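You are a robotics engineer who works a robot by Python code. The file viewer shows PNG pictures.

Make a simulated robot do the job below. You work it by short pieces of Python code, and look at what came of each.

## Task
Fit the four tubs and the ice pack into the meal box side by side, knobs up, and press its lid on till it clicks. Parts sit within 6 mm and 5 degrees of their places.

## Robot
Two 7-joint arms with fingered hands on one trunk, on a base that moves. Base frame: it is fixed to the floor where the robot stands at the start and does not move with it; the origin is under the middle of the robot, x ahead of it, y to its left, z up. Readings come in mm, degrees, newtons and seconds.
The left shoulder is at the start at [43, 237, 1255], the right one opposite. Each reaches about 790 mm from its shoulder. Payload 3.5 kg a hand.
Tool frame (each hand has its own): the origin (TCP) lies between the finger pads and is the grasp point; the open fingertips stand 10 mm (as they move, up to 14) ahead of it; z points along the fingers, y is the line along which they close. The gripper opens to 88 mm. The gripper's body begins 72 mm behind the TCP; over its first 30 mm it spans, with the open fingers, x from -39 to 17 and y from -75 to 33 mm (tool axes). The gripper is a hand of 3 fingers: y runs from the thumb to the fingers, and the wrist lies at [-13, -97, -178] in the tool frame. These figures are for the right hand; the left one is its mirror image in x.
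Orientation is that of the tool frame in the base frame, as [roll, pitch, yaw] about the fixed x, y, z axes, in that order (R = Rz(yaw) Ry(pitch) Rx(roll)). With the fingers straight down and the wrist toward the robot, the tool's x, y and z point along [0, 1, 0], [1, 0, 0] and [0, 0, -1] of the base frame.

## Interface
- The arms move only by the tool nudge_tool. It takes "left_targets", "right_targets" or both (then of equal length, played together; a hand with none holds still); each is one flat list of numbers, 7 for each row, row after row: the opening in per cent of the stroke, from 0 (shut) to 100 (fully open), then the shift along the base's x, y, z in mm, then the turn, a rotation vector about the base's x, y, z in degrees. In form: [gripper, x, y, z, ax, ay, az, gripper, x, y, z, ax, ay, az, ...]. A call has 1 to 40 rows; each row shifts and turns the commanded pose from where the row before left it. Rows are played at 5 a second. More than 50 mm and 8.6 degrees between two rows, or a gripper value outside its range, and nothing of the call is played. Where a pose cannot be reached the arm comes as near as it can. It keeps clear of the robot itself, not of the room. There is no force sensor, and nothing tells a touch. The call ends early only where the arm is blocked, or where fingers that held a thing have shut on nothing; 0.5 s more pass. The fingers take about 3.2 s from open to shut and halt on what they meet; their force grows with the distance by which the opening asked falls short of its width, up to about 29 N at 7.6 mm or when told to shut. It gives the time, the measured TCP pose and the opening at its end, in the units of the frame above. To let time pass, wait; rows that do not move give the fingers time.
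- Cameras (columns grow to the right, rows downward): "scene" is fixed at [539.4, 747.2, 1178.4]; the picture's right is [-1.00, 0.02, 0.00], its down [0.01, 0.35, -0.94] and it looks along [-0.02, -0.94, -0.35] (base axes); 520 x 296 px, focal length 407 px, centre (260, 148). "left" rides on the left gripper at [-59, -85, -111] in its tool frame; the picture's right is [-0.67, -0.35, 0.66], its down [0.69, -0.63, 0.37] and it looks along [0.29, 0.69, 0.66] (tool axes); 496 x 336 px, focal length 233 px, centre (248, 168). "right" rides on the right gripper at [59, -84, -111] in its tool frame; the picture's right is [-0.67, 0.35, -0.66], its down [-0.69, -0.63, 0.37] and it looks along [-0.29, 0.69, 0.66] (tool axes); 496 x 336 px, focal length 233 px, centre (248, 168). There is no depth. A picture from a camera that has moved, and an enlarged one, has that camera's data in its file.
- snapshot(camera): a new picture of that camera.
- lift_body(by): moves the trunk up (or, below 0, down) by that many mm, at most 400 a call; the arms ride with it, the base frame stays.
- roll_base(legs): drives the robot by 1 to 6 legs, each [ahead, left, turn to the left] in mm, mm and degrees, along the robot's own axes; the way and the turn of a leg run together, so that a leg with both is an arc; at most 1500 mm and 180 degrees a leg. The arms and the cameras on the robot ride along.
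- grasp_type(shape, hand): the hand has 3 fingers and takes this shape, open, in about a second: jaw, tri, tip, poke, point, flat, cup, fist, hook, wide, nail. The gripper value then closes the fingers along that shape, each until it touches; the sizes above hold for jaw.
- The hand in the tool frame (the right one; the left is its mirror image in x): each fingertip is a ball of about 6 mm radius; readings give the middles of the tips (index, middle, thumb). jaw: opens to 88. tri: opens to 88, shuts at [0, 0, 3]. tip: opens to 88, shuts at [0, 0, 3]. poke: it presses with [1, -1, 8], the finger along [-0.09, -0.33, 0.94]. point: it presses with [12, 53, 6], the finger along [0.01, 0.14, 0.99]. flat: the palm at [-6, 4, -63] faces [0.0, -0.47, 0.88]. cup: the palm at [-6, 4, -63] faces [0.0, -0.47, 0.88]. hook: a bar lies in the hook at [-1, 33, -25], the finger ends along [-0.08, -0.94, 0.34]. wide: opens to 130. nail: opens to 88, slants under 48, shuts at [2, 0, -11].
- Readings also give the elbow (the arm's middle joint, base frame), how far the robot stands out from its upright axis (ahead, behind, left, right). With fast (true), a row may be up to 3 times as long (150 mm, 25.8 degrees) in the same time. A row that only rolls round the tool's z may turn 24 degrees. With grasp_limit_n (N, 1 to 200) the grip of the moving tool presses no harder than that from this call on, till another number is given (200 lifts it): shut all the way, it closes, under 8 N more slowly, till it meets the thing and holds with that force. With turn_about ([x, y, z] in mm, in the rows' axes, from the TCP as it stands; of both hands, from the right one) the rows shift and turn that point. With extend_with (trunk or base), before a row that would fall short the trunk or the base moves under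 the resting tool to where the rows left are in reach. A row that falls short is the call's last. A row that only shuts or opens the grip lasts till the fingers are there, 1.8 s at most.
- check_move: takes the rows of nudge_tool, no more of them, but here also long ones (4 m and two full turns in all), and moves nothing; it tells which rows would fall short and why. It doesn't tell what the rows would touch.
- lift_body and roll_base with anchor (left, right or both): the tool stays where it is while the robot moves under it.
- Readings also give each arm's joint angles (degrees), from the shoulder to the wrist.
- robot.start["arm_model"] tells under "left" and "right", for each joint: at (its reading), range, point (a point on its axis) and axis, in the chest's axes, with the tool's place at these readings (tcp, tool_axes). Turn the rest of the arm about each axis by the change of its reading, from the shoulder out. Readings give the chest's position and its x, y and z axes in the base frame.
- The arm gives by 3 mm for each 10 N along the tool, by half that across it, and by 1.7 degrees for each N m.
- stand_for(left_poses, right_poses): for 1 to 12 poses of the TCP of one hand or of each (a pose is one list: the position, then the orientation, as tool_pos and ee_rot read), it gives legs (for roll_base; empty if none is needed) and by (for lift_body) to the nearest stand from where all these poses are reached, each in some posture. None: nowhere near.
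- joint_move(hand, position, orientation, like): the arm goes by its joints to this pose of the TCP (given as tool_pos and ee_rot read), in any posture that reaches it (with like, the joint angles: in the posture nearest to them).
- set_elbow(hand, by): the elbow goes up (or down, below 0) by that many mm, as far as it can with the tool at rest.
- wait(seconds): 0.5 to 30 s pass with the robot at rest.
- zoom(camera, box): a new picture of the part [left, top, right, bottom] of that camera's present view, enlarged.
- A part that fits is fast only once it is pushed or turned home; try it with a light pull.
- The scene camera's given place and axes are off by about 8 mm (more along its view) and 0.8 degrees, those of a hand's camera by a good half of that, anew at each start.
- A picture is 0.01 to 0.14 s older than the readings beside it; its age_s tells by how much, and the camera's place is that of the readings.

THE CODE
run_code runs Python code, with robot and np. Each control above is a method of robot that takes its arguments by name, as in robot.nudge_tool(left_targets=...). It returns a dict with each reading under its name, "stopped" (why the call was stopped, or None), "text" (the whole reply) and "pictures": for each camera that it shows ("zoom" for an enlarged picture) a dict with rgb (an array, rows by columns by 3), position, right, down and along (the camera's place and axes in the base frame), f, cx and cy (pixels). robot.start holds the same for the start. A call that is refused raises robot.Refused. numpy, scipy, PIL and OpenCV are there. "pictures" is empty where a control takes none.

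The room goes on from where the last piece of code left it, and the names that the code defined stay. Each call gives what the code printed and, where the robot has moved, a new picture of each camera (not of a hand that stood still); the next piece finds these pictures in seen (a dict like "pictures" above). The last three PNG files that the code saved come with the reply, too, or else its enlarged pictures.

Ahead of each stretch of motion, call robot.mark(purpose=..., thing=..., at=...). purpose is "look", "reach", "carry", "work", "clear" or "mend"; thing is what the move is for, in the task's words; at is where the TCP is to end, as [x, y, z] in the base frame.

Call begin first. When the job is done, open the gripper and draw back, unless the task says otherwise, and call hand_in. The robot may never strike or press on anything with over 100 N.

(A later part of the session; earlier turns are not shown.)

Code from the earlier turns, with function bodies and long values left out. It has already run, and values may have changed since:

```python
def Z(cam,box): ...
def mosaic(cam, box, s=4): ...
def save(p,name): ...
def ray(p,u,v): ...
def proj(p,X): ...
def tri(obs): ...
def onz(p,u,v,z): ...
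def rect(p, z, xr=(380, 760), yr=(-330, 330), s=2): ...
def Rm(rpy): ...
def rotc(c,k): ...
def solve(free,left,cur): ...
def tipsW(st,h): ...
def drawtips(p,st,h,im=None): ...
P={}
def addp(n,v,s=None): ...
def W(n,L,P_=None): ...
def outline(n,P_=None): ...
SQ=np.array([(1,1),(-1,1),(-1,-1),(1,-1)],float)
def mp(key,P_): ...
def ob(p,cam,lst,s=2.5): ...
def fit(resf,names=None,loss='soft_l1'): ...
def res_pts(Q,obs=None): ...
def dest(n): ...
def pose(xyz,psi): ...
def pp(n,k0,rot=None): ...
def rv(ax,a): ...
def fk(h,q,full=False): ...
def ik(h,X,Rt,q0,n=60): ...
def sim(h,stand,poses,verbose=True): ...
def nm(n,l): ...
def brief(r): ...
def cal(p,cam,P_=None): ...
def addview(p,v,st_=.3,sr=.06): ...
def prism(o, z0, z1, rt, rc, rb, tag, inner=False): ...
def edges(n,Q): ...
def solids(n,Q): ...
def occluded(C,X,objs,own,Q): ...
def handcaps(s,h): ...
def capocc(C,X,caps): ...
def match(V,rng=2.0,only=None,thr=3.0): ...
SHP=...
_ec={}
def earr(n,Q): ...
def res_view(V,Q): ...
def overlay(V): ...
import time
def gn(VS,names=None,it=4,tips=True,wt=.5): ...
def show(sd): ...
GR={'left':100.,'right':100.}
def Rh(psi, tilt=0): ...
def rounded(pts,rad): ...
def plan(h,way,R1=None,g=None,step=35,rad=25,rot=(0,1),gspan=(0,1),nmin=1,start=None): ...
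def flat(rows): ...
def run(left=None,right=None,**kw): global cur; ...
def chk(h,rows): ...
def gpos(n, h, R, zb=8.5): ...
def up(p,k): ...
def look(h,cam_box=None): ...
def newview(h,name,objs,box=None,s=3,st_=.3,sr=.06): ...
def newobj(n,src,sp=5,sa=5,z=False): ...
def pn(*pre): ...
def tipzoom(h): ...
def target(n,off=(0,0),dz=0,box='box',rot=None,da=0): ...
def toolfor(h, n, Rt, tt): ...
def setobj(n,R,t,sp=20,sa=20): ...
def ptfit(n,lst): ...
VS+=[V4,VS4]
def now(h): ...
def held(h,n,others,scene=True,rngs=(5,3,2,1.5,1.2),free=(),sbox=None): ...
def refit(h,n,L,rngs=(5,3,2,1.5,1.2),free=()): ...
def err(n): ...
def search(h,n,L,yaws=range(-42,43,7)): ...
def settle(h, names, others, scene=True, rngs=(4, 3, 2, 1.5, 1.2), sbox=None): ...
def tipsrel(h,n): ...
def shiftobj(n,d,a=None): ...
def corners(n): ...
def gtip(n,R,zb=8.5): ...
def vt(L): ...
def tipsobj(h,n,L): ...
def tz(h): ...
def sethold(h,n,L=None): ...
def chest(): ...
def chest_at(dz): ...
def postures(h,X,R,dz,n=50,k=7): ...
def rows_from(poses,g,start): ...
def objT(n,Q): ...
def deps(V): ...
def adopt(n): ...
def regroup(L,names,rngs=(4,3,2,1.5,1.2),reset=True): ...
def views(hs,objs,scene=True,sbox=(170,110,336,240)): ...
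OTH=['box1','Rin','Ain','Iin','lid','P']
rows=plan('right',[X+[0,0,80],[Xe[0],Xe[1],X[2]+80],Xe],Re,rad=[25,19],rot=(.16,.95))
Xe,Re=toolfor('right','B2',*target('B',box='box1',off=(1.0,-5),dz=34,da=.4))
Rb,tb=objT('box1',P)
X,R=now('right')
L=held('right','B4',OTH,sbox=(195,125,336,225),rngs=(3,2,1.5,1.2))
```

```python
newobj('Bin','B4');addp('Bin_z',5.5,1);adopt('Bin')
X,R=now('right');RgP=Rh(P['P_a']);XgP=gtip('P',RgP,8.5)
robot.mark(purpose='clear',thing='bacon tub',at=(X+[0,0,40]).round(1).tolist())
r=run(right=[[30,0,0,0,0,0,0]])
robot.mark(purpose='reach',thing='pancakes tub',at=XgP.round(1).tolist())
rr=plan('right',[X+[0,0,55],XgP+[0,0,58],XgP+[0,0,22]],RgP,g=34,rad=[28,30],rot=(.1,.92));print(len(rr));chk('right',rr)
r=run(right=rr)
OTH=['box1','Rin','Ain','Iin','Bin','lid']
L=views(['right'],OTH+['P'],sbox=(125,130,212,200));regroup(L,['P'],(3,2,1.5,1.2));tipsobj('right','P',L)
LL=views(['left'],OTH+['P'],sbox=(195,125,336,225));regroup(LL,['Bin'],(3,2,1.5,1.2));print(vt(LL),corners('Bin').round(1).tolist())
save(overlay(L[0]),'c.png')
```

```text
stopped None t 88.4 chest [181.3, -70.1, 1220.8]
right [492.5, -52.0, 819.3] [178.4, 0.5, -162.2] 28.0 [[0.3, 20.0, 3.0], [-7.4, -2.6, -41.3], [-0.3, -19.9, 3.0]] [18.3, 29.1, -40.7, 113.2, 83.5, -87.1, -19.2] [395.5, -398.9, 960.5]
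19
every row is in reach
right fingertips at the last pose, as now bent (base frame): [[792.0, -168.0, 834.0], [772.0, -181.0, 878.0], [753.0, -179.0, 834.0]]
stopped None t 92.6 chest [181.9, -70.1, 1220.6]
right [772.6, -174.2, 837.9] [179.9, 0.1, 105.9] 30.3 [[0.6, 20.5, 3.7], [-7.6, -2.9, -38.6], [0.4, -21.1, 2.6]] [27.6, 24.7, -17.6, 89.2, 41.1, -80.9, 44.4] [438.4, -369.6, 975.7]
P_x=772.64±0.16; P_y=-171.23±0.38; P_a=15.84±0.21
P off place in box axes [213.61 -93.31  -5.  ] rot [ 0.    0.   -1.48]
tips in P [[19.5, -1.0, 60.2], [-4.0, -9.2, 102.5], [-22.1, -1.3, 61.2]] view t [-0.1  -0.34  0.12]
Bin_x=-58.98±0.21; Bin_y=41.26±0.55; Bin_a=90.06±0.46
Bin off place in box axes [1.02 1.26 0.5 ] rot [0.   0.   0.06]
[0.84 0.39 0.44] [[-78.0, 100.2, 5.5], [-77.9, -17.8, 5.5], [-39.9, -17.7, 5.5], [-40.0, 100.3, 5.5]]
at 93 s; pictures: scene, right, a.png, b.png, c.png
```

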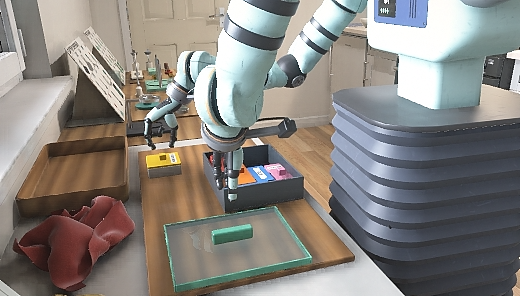

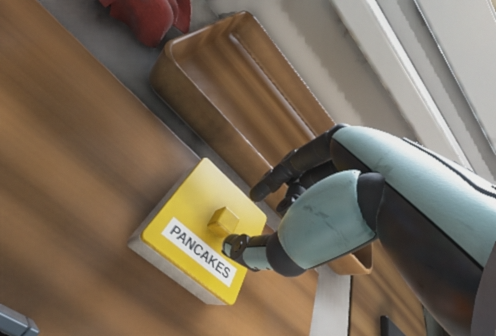

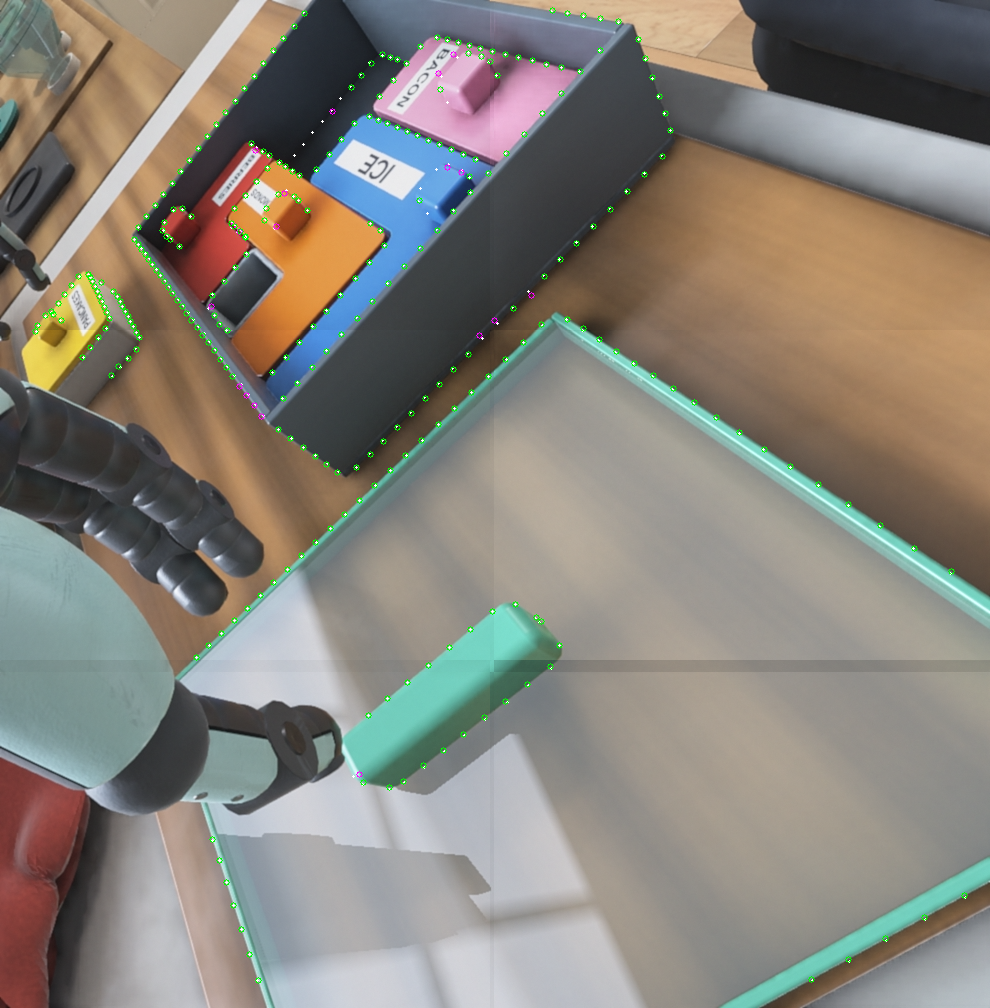

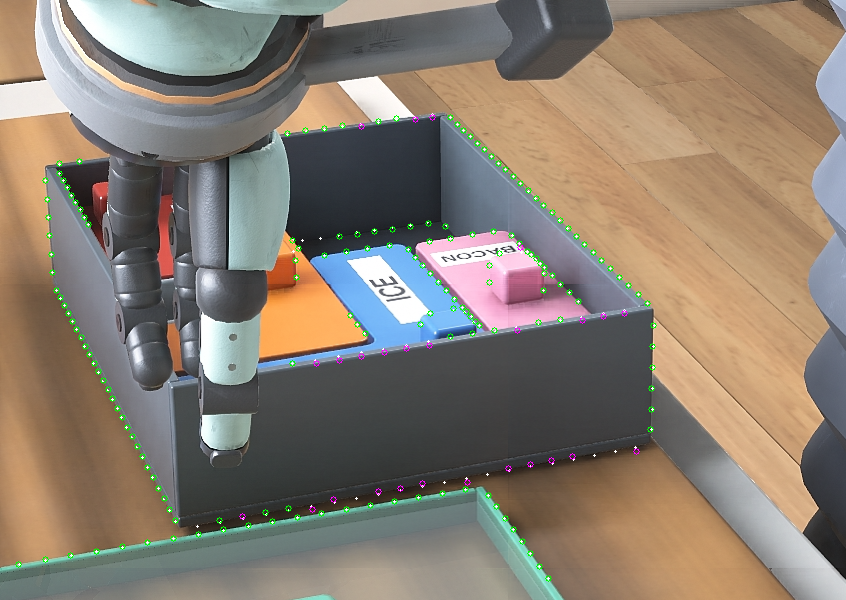

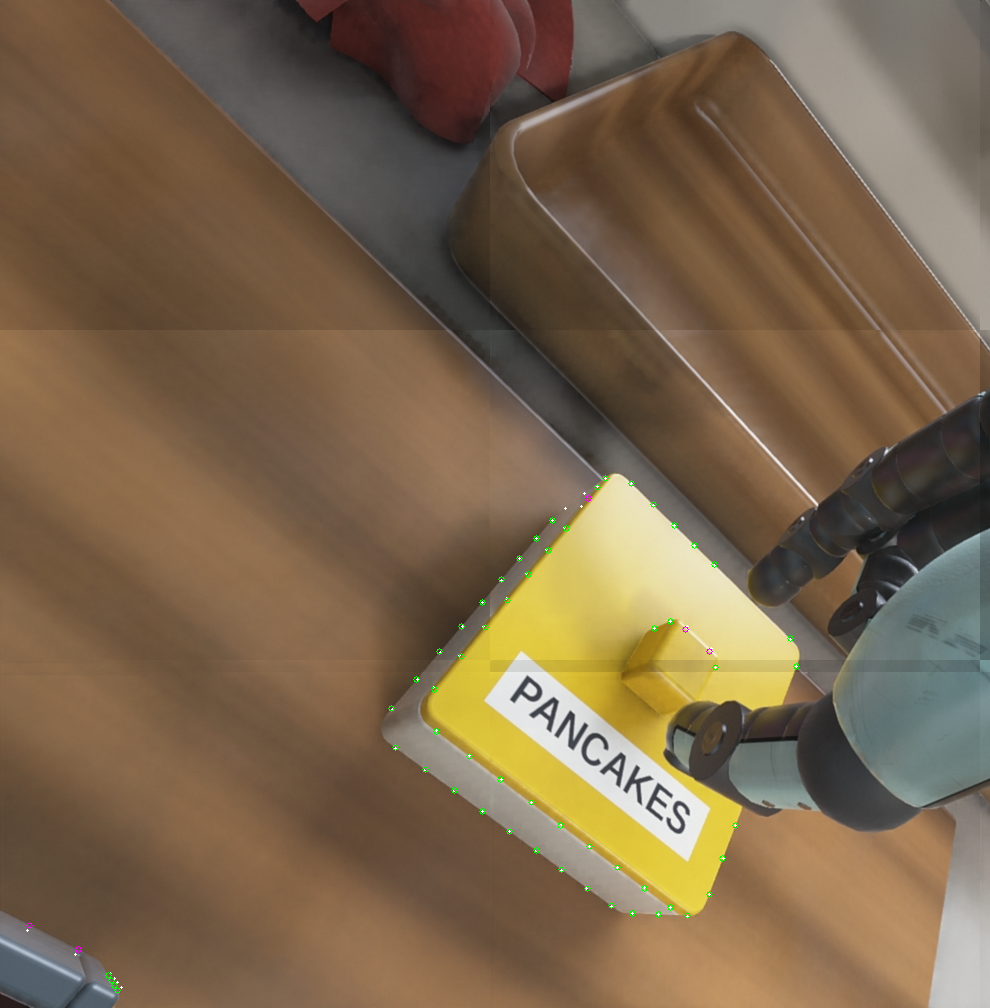

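```python
X,R=now('right');Ro,to=objT('P',P)
rows=plan('right',[X+Ro@[1.5,.6,-22.5]],step=10)+[[0,0,0,0,0,0,0]]
r=run(right=rows,grasp_limit_n=5)
sethold('right','P')
L=held('right','P1',OTH,sbox=(125,130,212,200));tz('right')
X,R=now('right')
Xe,Re=toolfor('right','P1',*target('P',box='box1',off=(1,1),dz=56))
rows=plan('right',[X+[0,0,78],[Xe[0],Xe[1],X[2]+78],Xe],Re,rad=[45,16],rot=(.16,.95));print(len(rows));chk('right',rows+[[0,0,0,-56,0,0,0]])
```

```text
stopped None t 95.5 chest [181.8, -70.2, 1220.6]
right [774.6, -171.6, 815.6] [179.9, 0.1, 105.9] 10.8 [[-0.5, 13.9, 3.7], [-7.1, -2.4, -44.1], [0.2, -11.2, 2.5]] [27.2, 24.1, -18.9, 85.3, 38.5, -75.6, 42.6] [440.6, -363.3, 975.1]
P1_x=773.18±0.24; P1_y=-170.74±0.65; P1_z=-0.41±0.36; P1_a=16.18±0.23; P1_u=0.68±0.38; P1_v=0.09±0.34
view t [0.63, 0.04, 0.29] w [-0.01, -0.04, 0.01]
tips in obj [[13.7, -0.9, 37.6], [-2.6, -6.7, 85.5], [-11.4, -0.0, 38.8]]
P1 off place in box axes [214.27 -93.01  -5.41] rot [ 0.68 -0.11 -1.14]
12
every row is in reach
right fingertips at the last pose, as now bent (base frame): [[555.0, -141.0, 816.0], [541.0, -152.0, 864.0], [531.0, -149.0, 817.0]]
at 95 s; pictures: scene, right, a.png, b.png, c.png
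```

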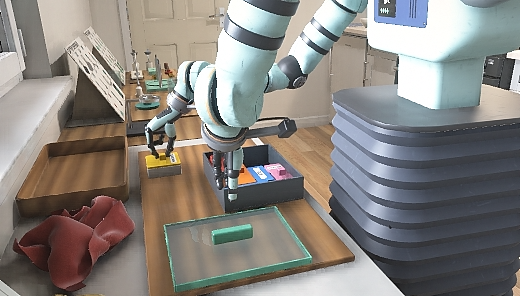

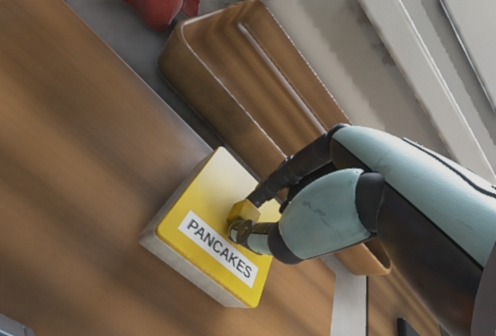

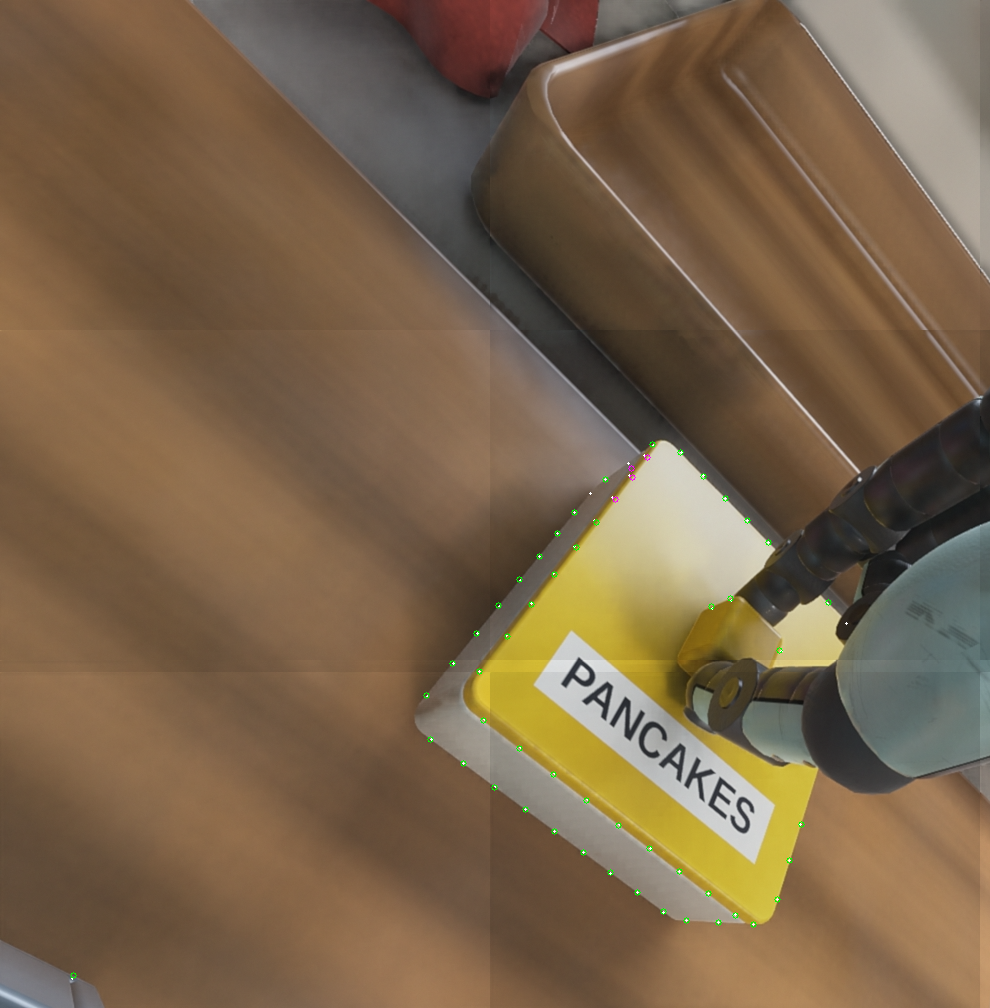

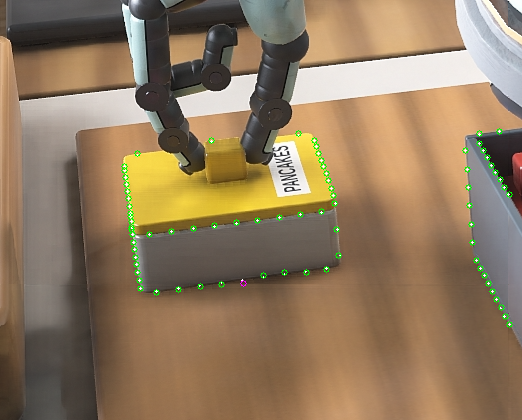

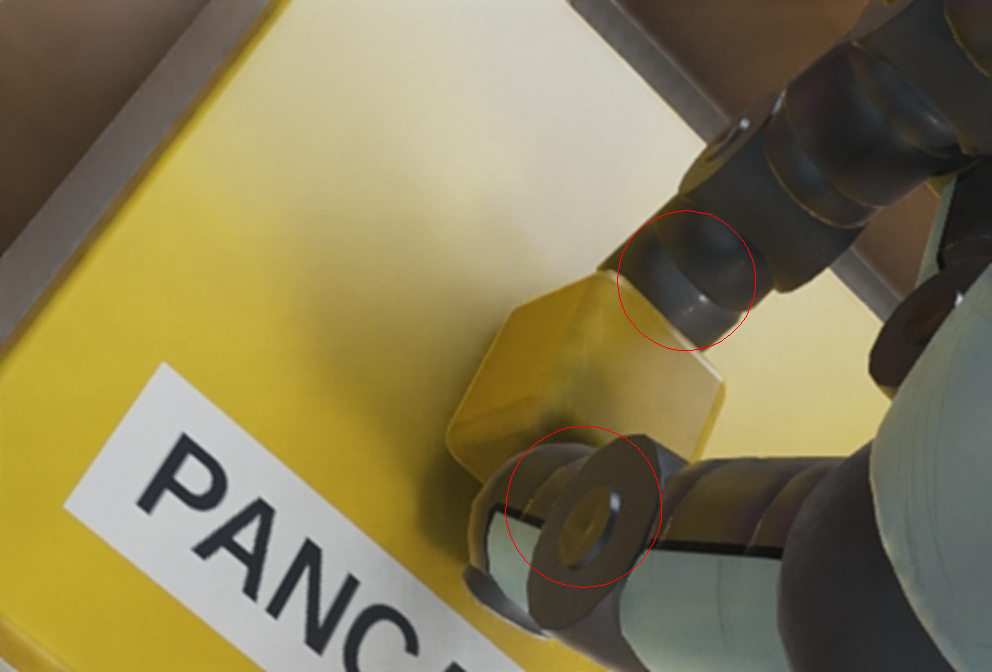

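```python
robot.mark(purpose='carry',thing='pancakes tub',at=toolfor('right','P1',*target('P',box='box1'))[0].round(1).tolist())
rows=plan('right',[X+[0,0,78],[Xe[0],Xe[1],X[2]+78],Xe],Re,rad=[45,16],rot=(.16,.95),step=30)
r=run(right=rows)
L=held('right','P2',OTH,sbox=(195,125,336,225));search('right','P2',L,[-7,0,7]);print(corners('P2').round(1).tolist())
```

```text
stopped None t 98.8 chest [181.8, -71.8, 1220.3]
right [541.0, -144.2, 876.5] [-179.9, 1.0, 107.4] 11.7 [[0.5, 13.3, 2.3], [-6.8, -2.7, -47.9], [0.2, -11.2, 2.5]] [0.1, 20.6, -30.1, 136.9, 32.3, -110.7, 66.4] [292.6, -390.1, 931.5]
P2_x=540.88±0.20; P2_y=-144.94±0.22; P2_z=60.94±0.27; P2_a=17.36±0.27; P2_u=-0.56±0.39; P2_v=0.34±0.33
view t [1.38, -0.94, 0.75] w [-0.09, -0.11, -0.05]
tips in obj [[12.5, 1.3, 38.6], [-3.8, -5.5, 88.8], [-12.0, 1.0, 38.3]]
P2 off place in box axes [ 0.18  0.77 55.94] rot [-0.43  0.5   0.05]
score 82
P2_x=540.88±0.20; P2_y=-144.95±0.22; P2_z=60.93±0.27; P2_a=17.37±0.27; P2_u=-0.56±0.39; P2_v=0.34±0.33
view t [1.37, -0.96, 0.75] w [-0.08, -0.11, -0.05]
tips in obj [[12.5, 1.3, 38.6], [-3.8, -5.5, 88.8], [-12.0, 1.0, 38.3]]
P2 off place in box axes [ 0.18  0.76 55.93] rot [-0.43  0.49  0.05]
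[[-0.9, -20.2, 60.3], [-78.9, -20.3, 61.0], [-78.8, -98.3, 61.6], [-0.8, -98.2, 60.9]]
at 99 s; pictures: scene, right, a.png, b.png
```

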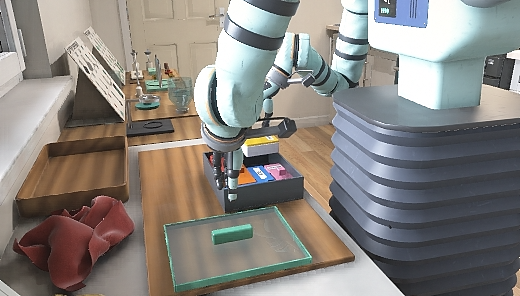

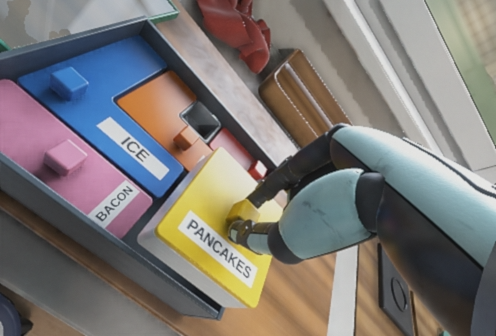

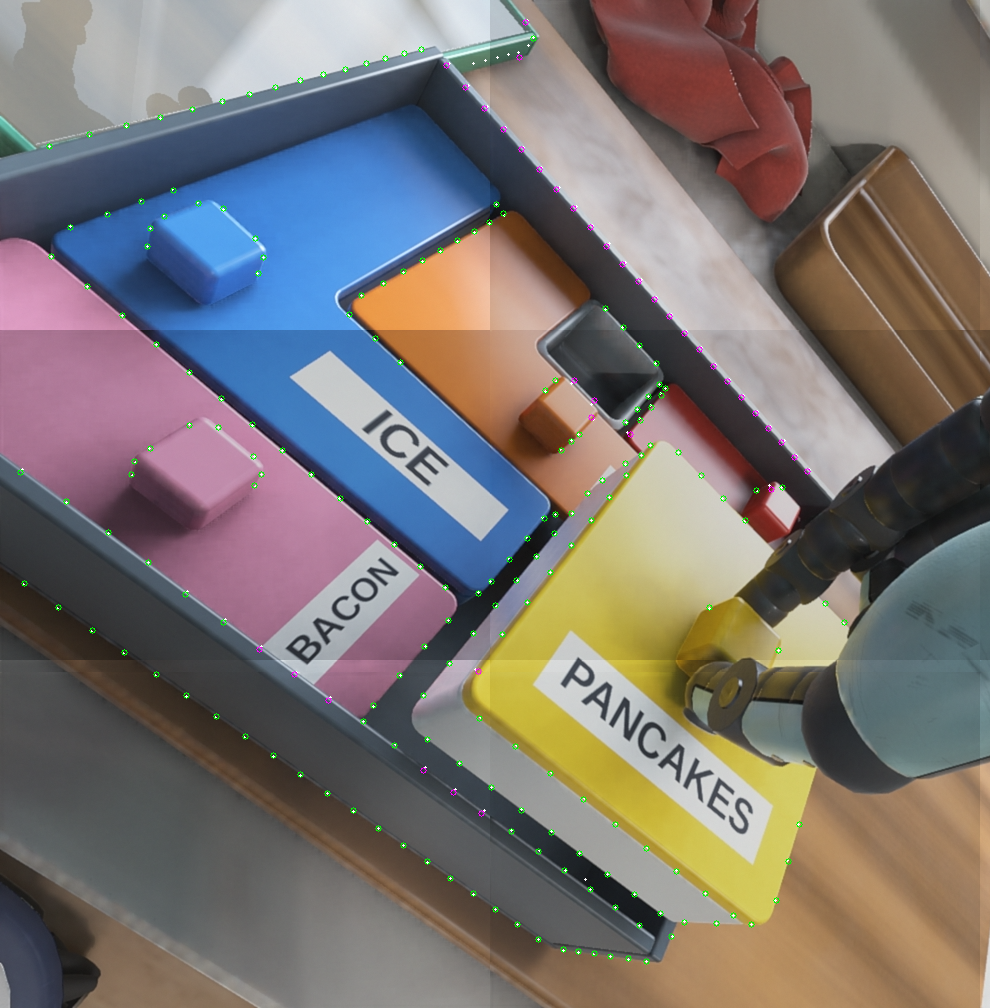

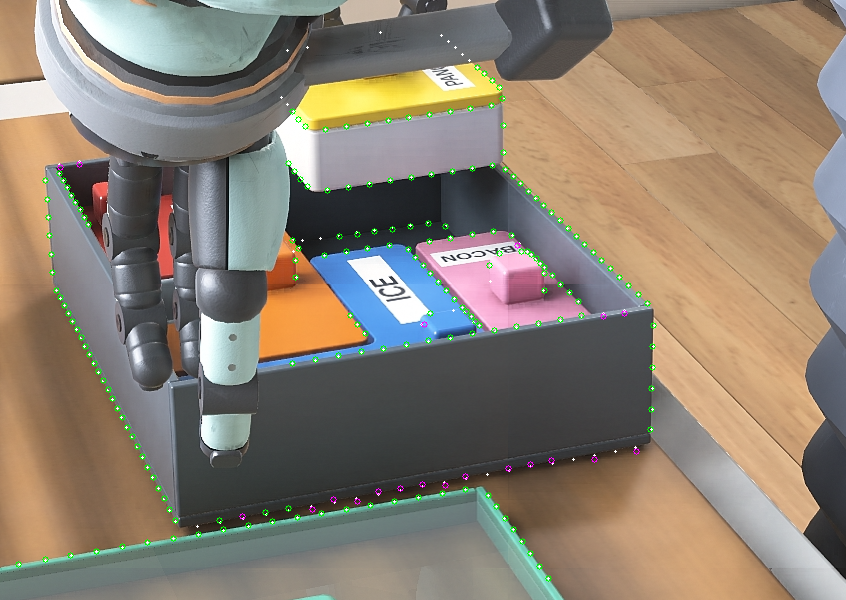

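```python
KEEP=[L[0],LL[0],LL[1]]
Xe,Re=toolfor('right','P2',*target('P',box='box1',off=(.6,.2),dz=34))
r=run(right=plan('right',[Xe],Re,step=8))
L=held('right','P3',OTH,sbox=(195,125,336,225),rngs=(3,2,1.5,1.2),free=[]);print(corners('P3').round(1).tolist());KEEP.append(L[0])
sv={k:P[k] for k in pn('Iin','Bin')};regroup(L,['Iin','Bin'],(1.5,1.2),reset=False);print(corners('Iin').round(1).tolist(),corners('Bin').round(1).tolist())
```

```text
stopped None t 99.8 chest [181.7, -71.8, 1220.3]
right [542.2, -146.4, 854.4] [-180.0, 0.6, 107.3] 11.7 [[0.5, 13.3, 2.3], [-6.8, -2.7, -47.9], [0.2, -11.2, 2.5]] [-1.1, 23.1, -31.5, 133.9, 28.8, -103.3, 65.5] [287.9, -400.2, 934.1]
P3_x=541.50±0.21; P3_y=-146.01±0.21; P3_z=39.33±0.20; P3_a=17.59±0.27; P3_u=-0.32±0.30; P3_v=0.34±0.33
view t [-0.35, 0.01, 0.23] w [0.01, 0.01, 0.02]
tips in obj [[13.5, -0.3, 38.9], [-2.9, -7.2, 89.1], [-11.0, -0.5, 38.6]]
P3 off place in box axes [ 0.45 -0.43 34.33] rot [-0.2   0.42  0.27]
[[-0.7, -21.2, 38.9], [-78.7, -21.6, 39.5], [-78.4, -99.6, 39.7], [-0.4, -99.2, 39.2]]
Iin_x=-18.79±0.30; Iin_y=79.50±0.20; Iin_a=91.08±0.31; Bin_x=-58.96±0.17; Bin_y=41.19±0.23; Bin_a=90.13±0.30
Iin off place in box axes [ 1.21 -0.5   0.5 ] rot [0.   0.   1.08]
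Bin off place in box axes [1.04 1.19 0.5 ] rot [0.   0.   0.13]
[[-38.1, 98.1, 5.5], [-35.9, -19.8, 5.5], [2.1, -19.1, 5.5], [0.6, 60.9, 5.5], [80.5, 62.4, 5.5], [79.8, 100.4, 5.5]] [[-78.1, 100.2, 5.5], [-77.8, -17.8, 5.5], [-39.8, -17.8, 5.5], [-40.1, 100.2, 5.5]]
at 100 s; pictures: scene, right, a.png, b.png
```

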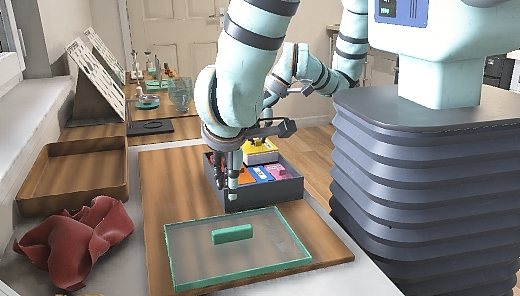

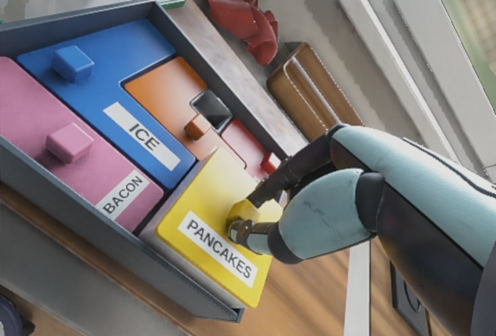

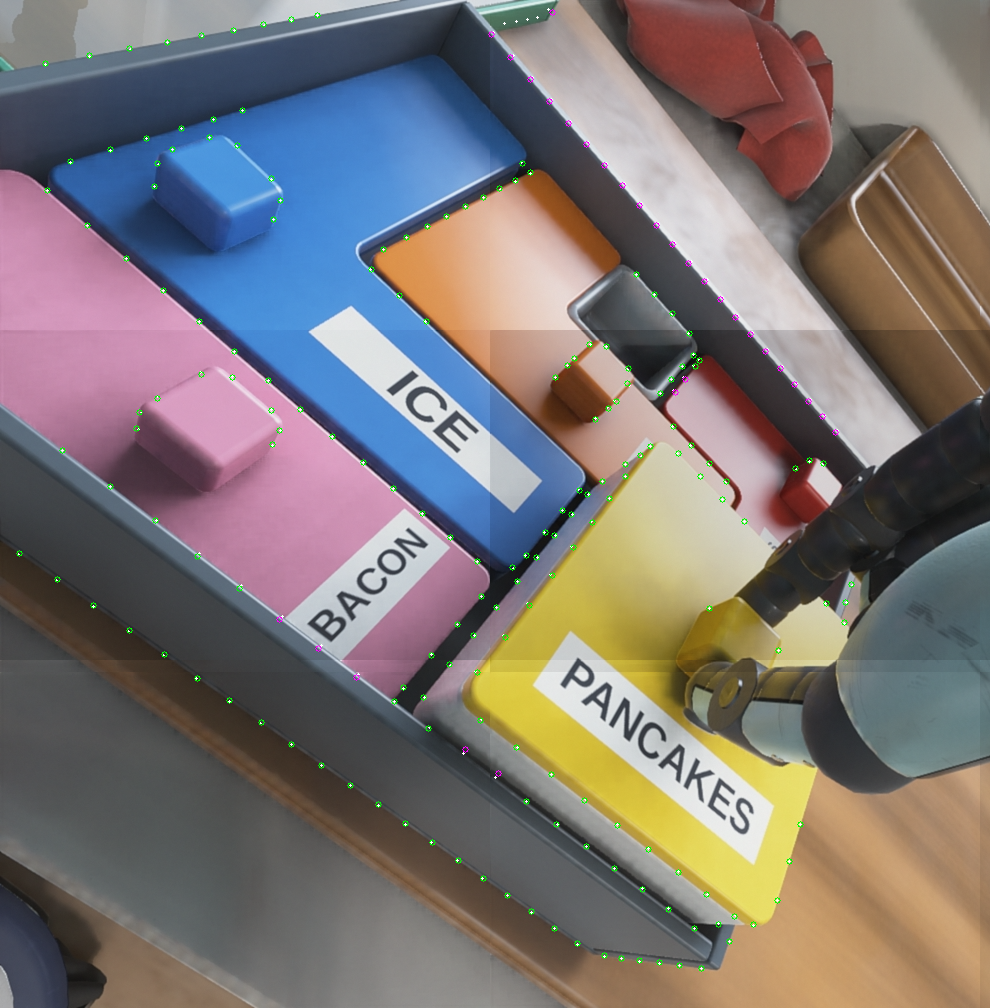

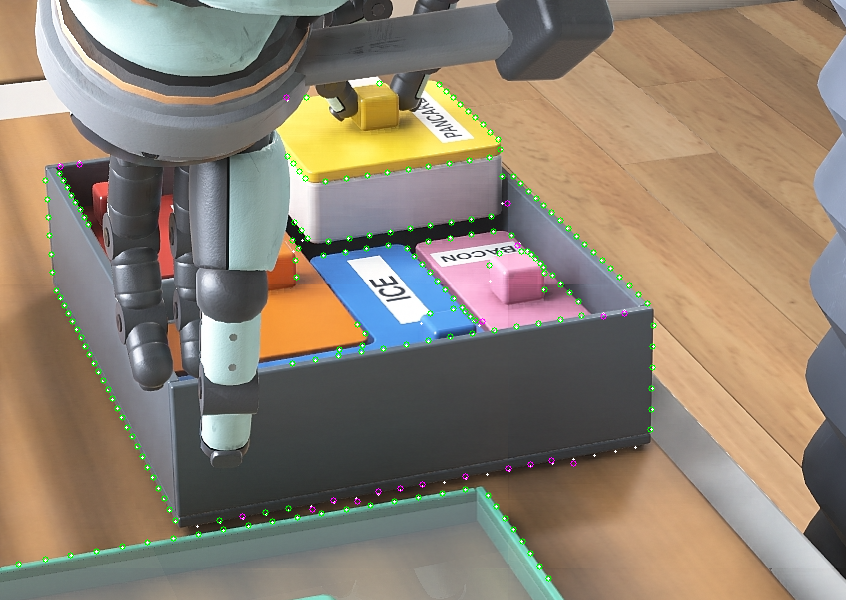

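```python
X,R=now('right')
r=run(right=plan('right',[X+[0,0,-34]],None,step=8))
L=held('right','P4',OTH,sbox=(195,125,336,225),rngs=(3,2,1.5,1.2));print(corners('P4').round(1).tolist());KEEP.append(L[0])
# reach of the lid's way for the left arm
XL,RL=now('left');XgL=np.array([P['lid_x'],P['lid_y'],801.]);Xb=np.array([P['box1_x'],P['box1_y'],845.])
chk('left',[[40,*(XgL-XL),0,0,0],[0,0,0,75,0,0,0]])
```

```text
stopped None t 101.3 chest [181.7, -72.0, 1220.3]
right [541.9, -146.7, 820.2] [179.5, 0.3, 107.3] 11.7 [[0.5, 13.3, 2.3], [-6.8, -2.7, -47.9], [0.2, -11.2, 2.5]] [-2.4, 25.5, -34.2, 128.7, 22.6, -92.6, 64.6] [281.4, -413.6, 938.6]
P4_x=542.43±0.36; P4_y=-146.32±0.45; P4_z=5.78±0.28; P4_a=17.71±0.63; P4_u=-0.42±0.81; P4_v=0.74±1.48
view t [1.18, -0.77, 1.18] w [-0.03, -0.09, -0.02]
tips in obj [[11.3, 1.1, 38.1], [-5.9, -6.0, 87.9], [-13.2, 1.0, 37.3]]
P4 off place in box axes [ 1.25 -1.01  0.78] rot [-0.18  0.83  0.39]
[[-0.0, -21.7, 5.1], [-78.0, -22.3, 6.2], [-77.5, -100.3, 6.5], [0.5, -99.7, 5.3]]
every row is in reach
left fingertips at the last pose, as now bent (base frame): [[592.0, 135.0, 874.0], [605.0, 138.0, 873.0], [583.0, 182.0, 873.0]]
at 101 s; pictures: scene, right, a.png, b.png
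```

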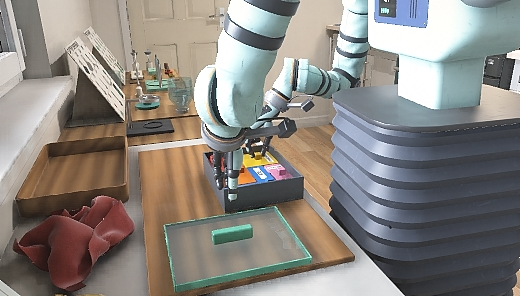

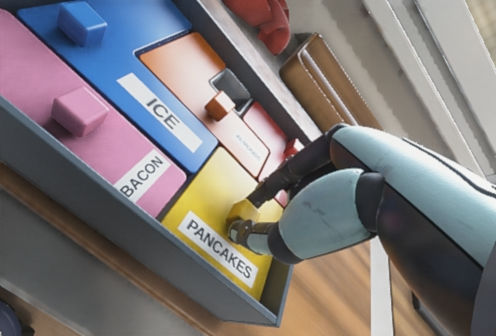

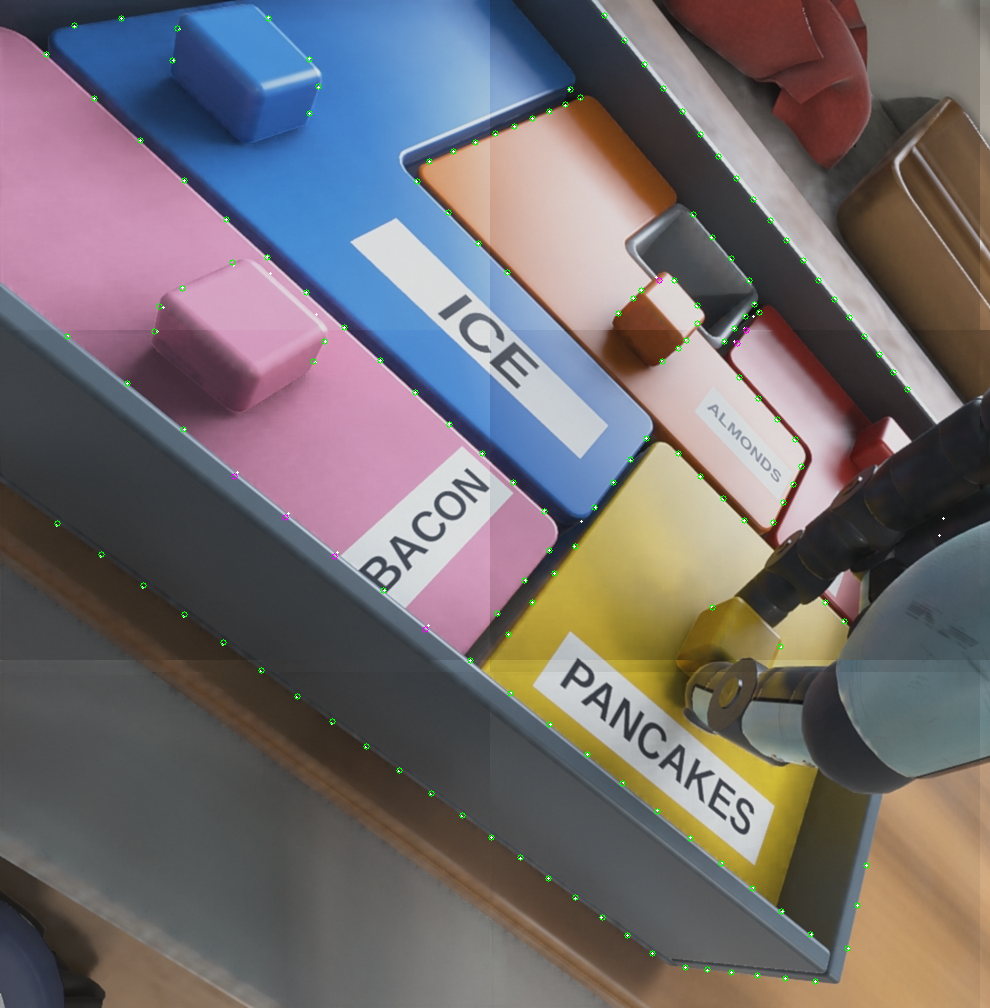

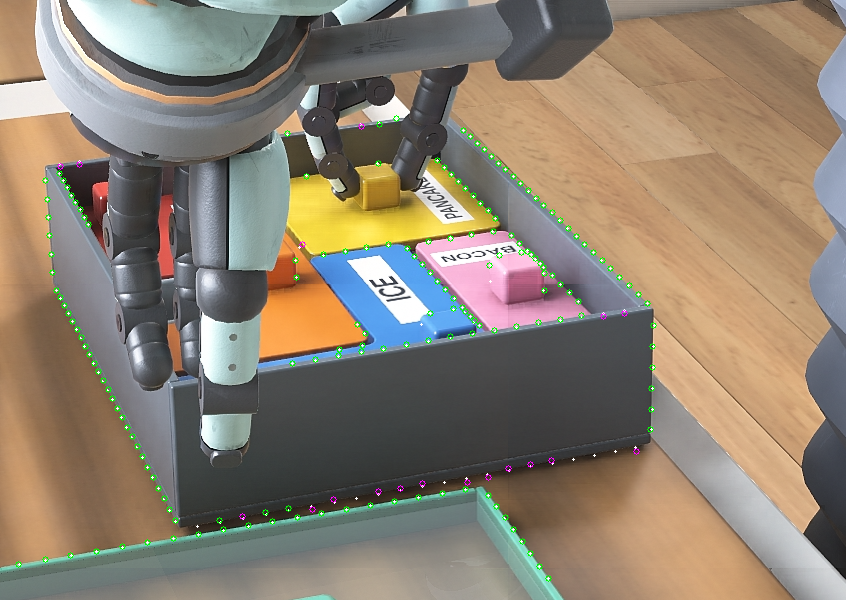

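```python
newobj('Pin','P4');addp('Pin_z',5.5,1);adopt('Pin')
X,R=now('right');Xw=np.array([600,-295,865.])
robot.mark(purpose='clear',thing='pancakes tub',at=Xw.tolist())
GR['right']=30
rr=plan('right',[X+[0,0,50],Xw],Rh(80),g=34,rad=[25],rot=(.12,1));chk('right',rr)
r=run(right=[[30,0,0,0,0,0,0]]+rr)
INS=['Rin','Ain','Iin','Bin','Pin'];OTH=['box1']+INS+['lid']
L=views(['right'],OTH,sbox=(195,125,336,225));regroup(L,INS,(2.5,2,1.5,1.2));print(vt(L));KEEP+=L
XL,RL=now('left')
for nm_,rows in {'direct':[[40,*(XgL-XL),0,0,0],[0,0,0,70,0,0,0],[0,*(Xb-XgL)[:2],0,0,0,91.5],[0,0,0,-40,0,0,0]],
   'other way':[[40,*(XgL-XL),0,0,0],[0,0,0,70,0,0,0],[0,*(Xb-XgL)[:2],0,0,0,-88.5],[0,0,0,-40,0,0,0]]}.items():
    print(nm_);chk('left',rows)
```

```text
every row is in reach
right fingertips at the last pose, as now bent (base frame): [[604.0, -282.0, 862.0], [608.0, -299.0, 913.0], [599.0, -307.0, 862.0]]
stopped None t 105.5 chest [183.3, -72.4, 1220.8]
right [602.2, -296.4, 865.1] [179.9, 0.0, 169.8] 26.6 [[0.4, 20.6, 3.8], [-6.8, -3.1, -40.3], [0.0, -22.2, 3.0]] [5.6, 66.9, -19.0, 110.9, 107.4, -65.7, -31.5] [362.9, -555.1, 1093.2]
Rin_x=61.30±0.70; Rin_y=-81.19±0.58; Rin_a=88.18±1.70; Ain_x=21.46±0.30; Ain_y=-0.87±0.62; Ain_a=-89.95±0.51; Iin_x=-18.92±0.37; Iin_y=79.95±0.65; Iin_a=91.23±0.44; Bin_x=-58.97±0.19; Bin_y=41.42±0.63; Bin_a=90.10±0.38; Pin_x=-39.16±0.22; Pin_y=-60.45±0.42; Pin_a=0.21±0.65
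Rin off place in box axes [ 1.3  -1.19  0.5 ] rot [ 0.    0.   -1.82]
Ain off place in box axes [ 1.46 -0.87  0.5 ] rot [0.   0.   0.05]
Iin off place in box axes [ 1.08 -0.05  0.5 ] rot [0.   0.   1.23]
Bin off place in box axes [1.03 1.42 0.5 ] rot [0.  0.  0.1]
Pin off place in box axes [ 0.84 -0.45  0.5 ] rot [0.   0.   0.21]
[-0.41 -0.71 -0.36]
direct
every row is in reach
left fingertips at the last pose, as now bent (base frame): [[585.0, -74.0, 828.0], [580.0, -61.0, 827.0], [537.0, -83.0, 828.0]]
other way
every row is in reach
left fingertips at the last pose, as now bent (base frame): [[538.0, -78.0, 828.0], [542.0, -91.0, 827.0], [585.0, -68.0, 828.0]]
at 105 s; pictures: scene, right, a.png, b.png
```

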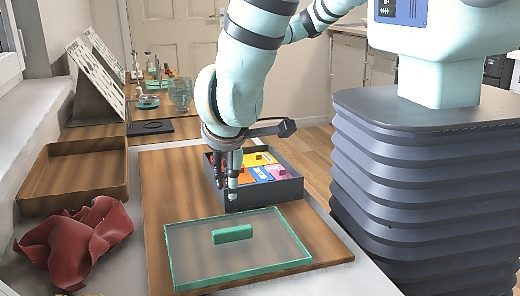

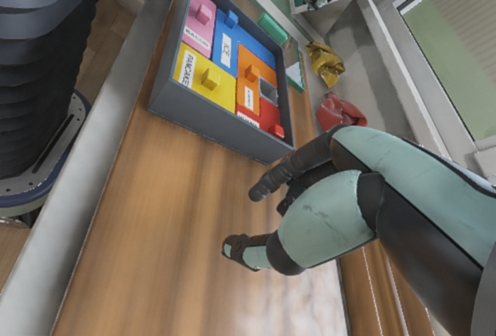

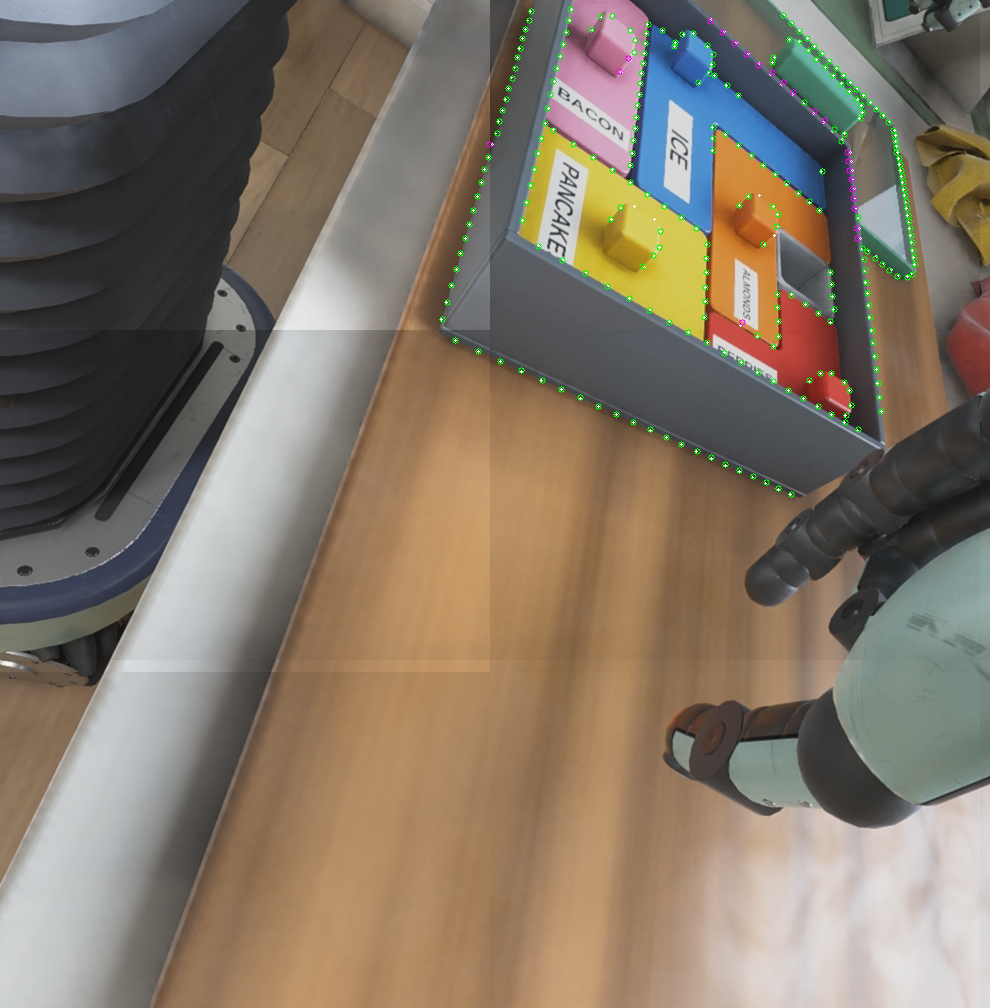

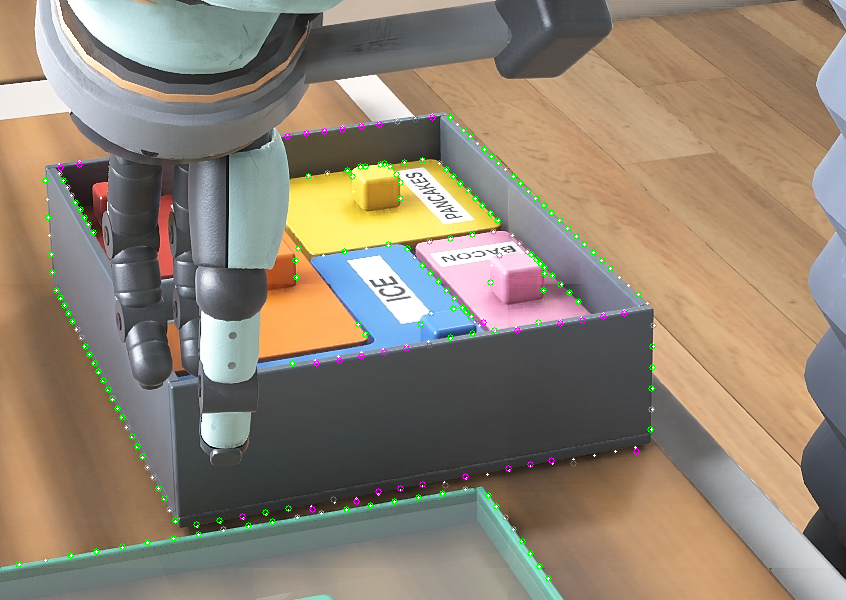

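```python
PSAVE=dict(P)
addp('rr',1.0,.4);addp('rl',1.0,.4);SHP+=['rr','rl']
_edges0=edges
def edges(n,Q):
    if n.startswith('box'):
        o=SQ*[Q['bx']/2,Q['by']/2]
        return prism(o,0,Q['bh'],Q['rr'],Q['rr'],Q['rr'],'o')+prism(o-SQ*Q['bt'],Q['bf'],Q['bh'],Q['rr'],0,0,'i',True)+prism(SQ*Q['ww']/2+[1.5*Q['cell'],0],Q['bf'],Q['bf']+Q['wh'],.7,Q['rc'],Q['rb'],'w')
    if n.startswith('lid'):
        return prism(SQ*[Q['lx']/2,Q['ly']/2],0,Q['lh'],Q['rl'],Q['rl'],Q['rl'],'l')+prism(SQ*[Q['hl']/2,Q['hw']/2],Q['lh'],Q['lh']+Q['hh'],Q['rh'],Q['rh'],Q['rh'],'h')
    return _edges0(n,Q)
_ec.clear()
P['bh']=51.0;P['by']=208.6;P['bx']=168.7;P['bt']=3.3
AV=VS[:7]+KEEP
for V in AV:
    if V['cam']=='scene': V['skip']=('obot',)
names=list(dict.fromkeys([k for V in AV for k in deps(V) if not k.endswith('in_z')]))
t=time.time()
for rng in (2.5,2,1.5,1.2):
    for V in AV: match(V,rng)
    sd=gn(AV,names,it=2)
print(time.time()-t);show({k:v for k,v in sd.items() if k in SHP or k=='z0' or k.startswith(('box','lid','scene','left','right'))})
for V in AV:
    e=res_view(V,P)*V['sd'];d={}
    for m,x in zip(V['M'],e):
        if m[0].startswith('box') and m[6][0]!='w': d.setdefault((m[6],m[1]),[]).append(x)
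    print(V['cam'],{f'{k[0]}{k[1]}':round(float(np.median(v)),1) for k,v in d.items() if len(v)>2})
save(overlay(KEEP[-2]),'a.png');save(overlay(KEEP[-1]),'b.png')
```

```text
22.32215690612793
scene_p0=-12.10±0.98; scene_r0=-0.27±0.03; scene_p1=3.93±0.56; scene_r1=-0.23±0.06; scene_p2=-3.56±1.12; scene_r2=0.96±0.04; z0=774.78±0.52; cell=39.95±0.07; gap=0.87±0.07; h=29.39±0.22; kw=15.53±0.19; kh=13.66±0.23; bx=168.86±0.26; by=209.43±0.31; bh=51.72±0.24; bt=3.90±0.12; bf=5.17±0.22; lx=215.85±0.34; ly=176.84±0.32; lh=11.23±0.27; hl=68.94±0.47; hw=15.70±0.40; hh=21.94±0.37; box_x=558.83±0.28; box_y=-66.20±0.35; box_a=15.91±0.08; lid_x=590.58±0.36; lid_y=158.88±0.44; lid_a=15.86±0.08; rt=1.31±0.31; rc=3.33±0.32; rk=1.60±0.39; lt=5.49±0.30; wh=30.06±0.30; ww=38.43±0.24; rb=-0.39±0.31; rh=3.24±0.78; rr=0.72±0.29; rl=0.58±0.32; box1_x=560.91±0.28; box1_y=-75.21±0.36; box1_a=17.33±0.08; right_p0=-4.46±0.41; right_r0=0.37±0.06; right_p1=-1.21±0.43; right_r1=-0.14±0.05; right_p2=1.23±0.42; right_r2=-0.08±0.06; left_p0=2.29±0.58; left_r0=0.36±0.09; left_p1=-0.46±0.56; left_r1=-0.14±0.08; left_p2=-1.60±0.59; left_r2=0.17±0.07
scene {'otop3': 0.2, 'over5': -1.0, 'otop6': -0.3, 'over11': 0.2, 'itop12': -0.3, 'ibot15': 0.0, 'ibot17': -0.1, 'itop18': 0.2}
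right {'otop0': 0.1, 'obot4': 0.1, 'otop6': -0.2, 'over8': 0.1, 'otop9': -1.3, 'itop14': 0.1, 'ibot17': 0.0}
left {'obot1': -0.1, 'over2': 0.0, 'otop6': 0.4, 'otop9': 0.2, 'itop12': 0.2, 'ibot19': 0.1}
right {'obot7': 0.1, 'otop9': 0.2, 'over11': -0.1, 'itop16': 0.0}
left {}
right {}
right {'otop0': -1.3, 'otop3': 0.2, 'obot7': -0.2, 'otop9': -1.5, 'over11': 0.4, 'ibot13': -0.2, 'ibot15': 0.0, 'itop16': 0.1}
right {'otop0': 0.2, 'obot4': -0.2, 'over8': -0.0, 'otop9': -0.5, 'itop14': -0.0}
left {'obot1': -0.1, 'over2': -0.1, 'otop3': 0.1, 'over5': -0.2, 'otop6': 0.3, 'otop9': 0.5, 'itop12': 0.2, 'ibot15': -0.1, 'ibot17': 0.8}
scene {'otop3': 0.2, 'over5': -0.9, 'otop6': 0.8, 'over11': 0.2, 'itop12': -0.4, 'ibot17': 0.1, 'itop18': 0.2}
right {'otop0': 0.2, 'obot4': -0.1, 'over8': -0.0, 'otop9': -0.4, 'itop14': 0.0}
right {'obot4': -0.2, 'otop6': 0.1, 'over8': 0.0, 'otop9': -0.1, 'itop14': -0.1}
right {'otop0': 0.8, 'obot4': -0.0, 'obot7': 0.0, 'otop9': 0.5, 'itop14': 0.0, 'itop16': -0.0}
scene {'otop3': 0.3, 'over5': -0.9, 'otop6': -0.4, 'over11': 0.2, 'itop12': -0.4, 'itop18': 0.2}
at 105 s; pictures: a.png, b.png
```

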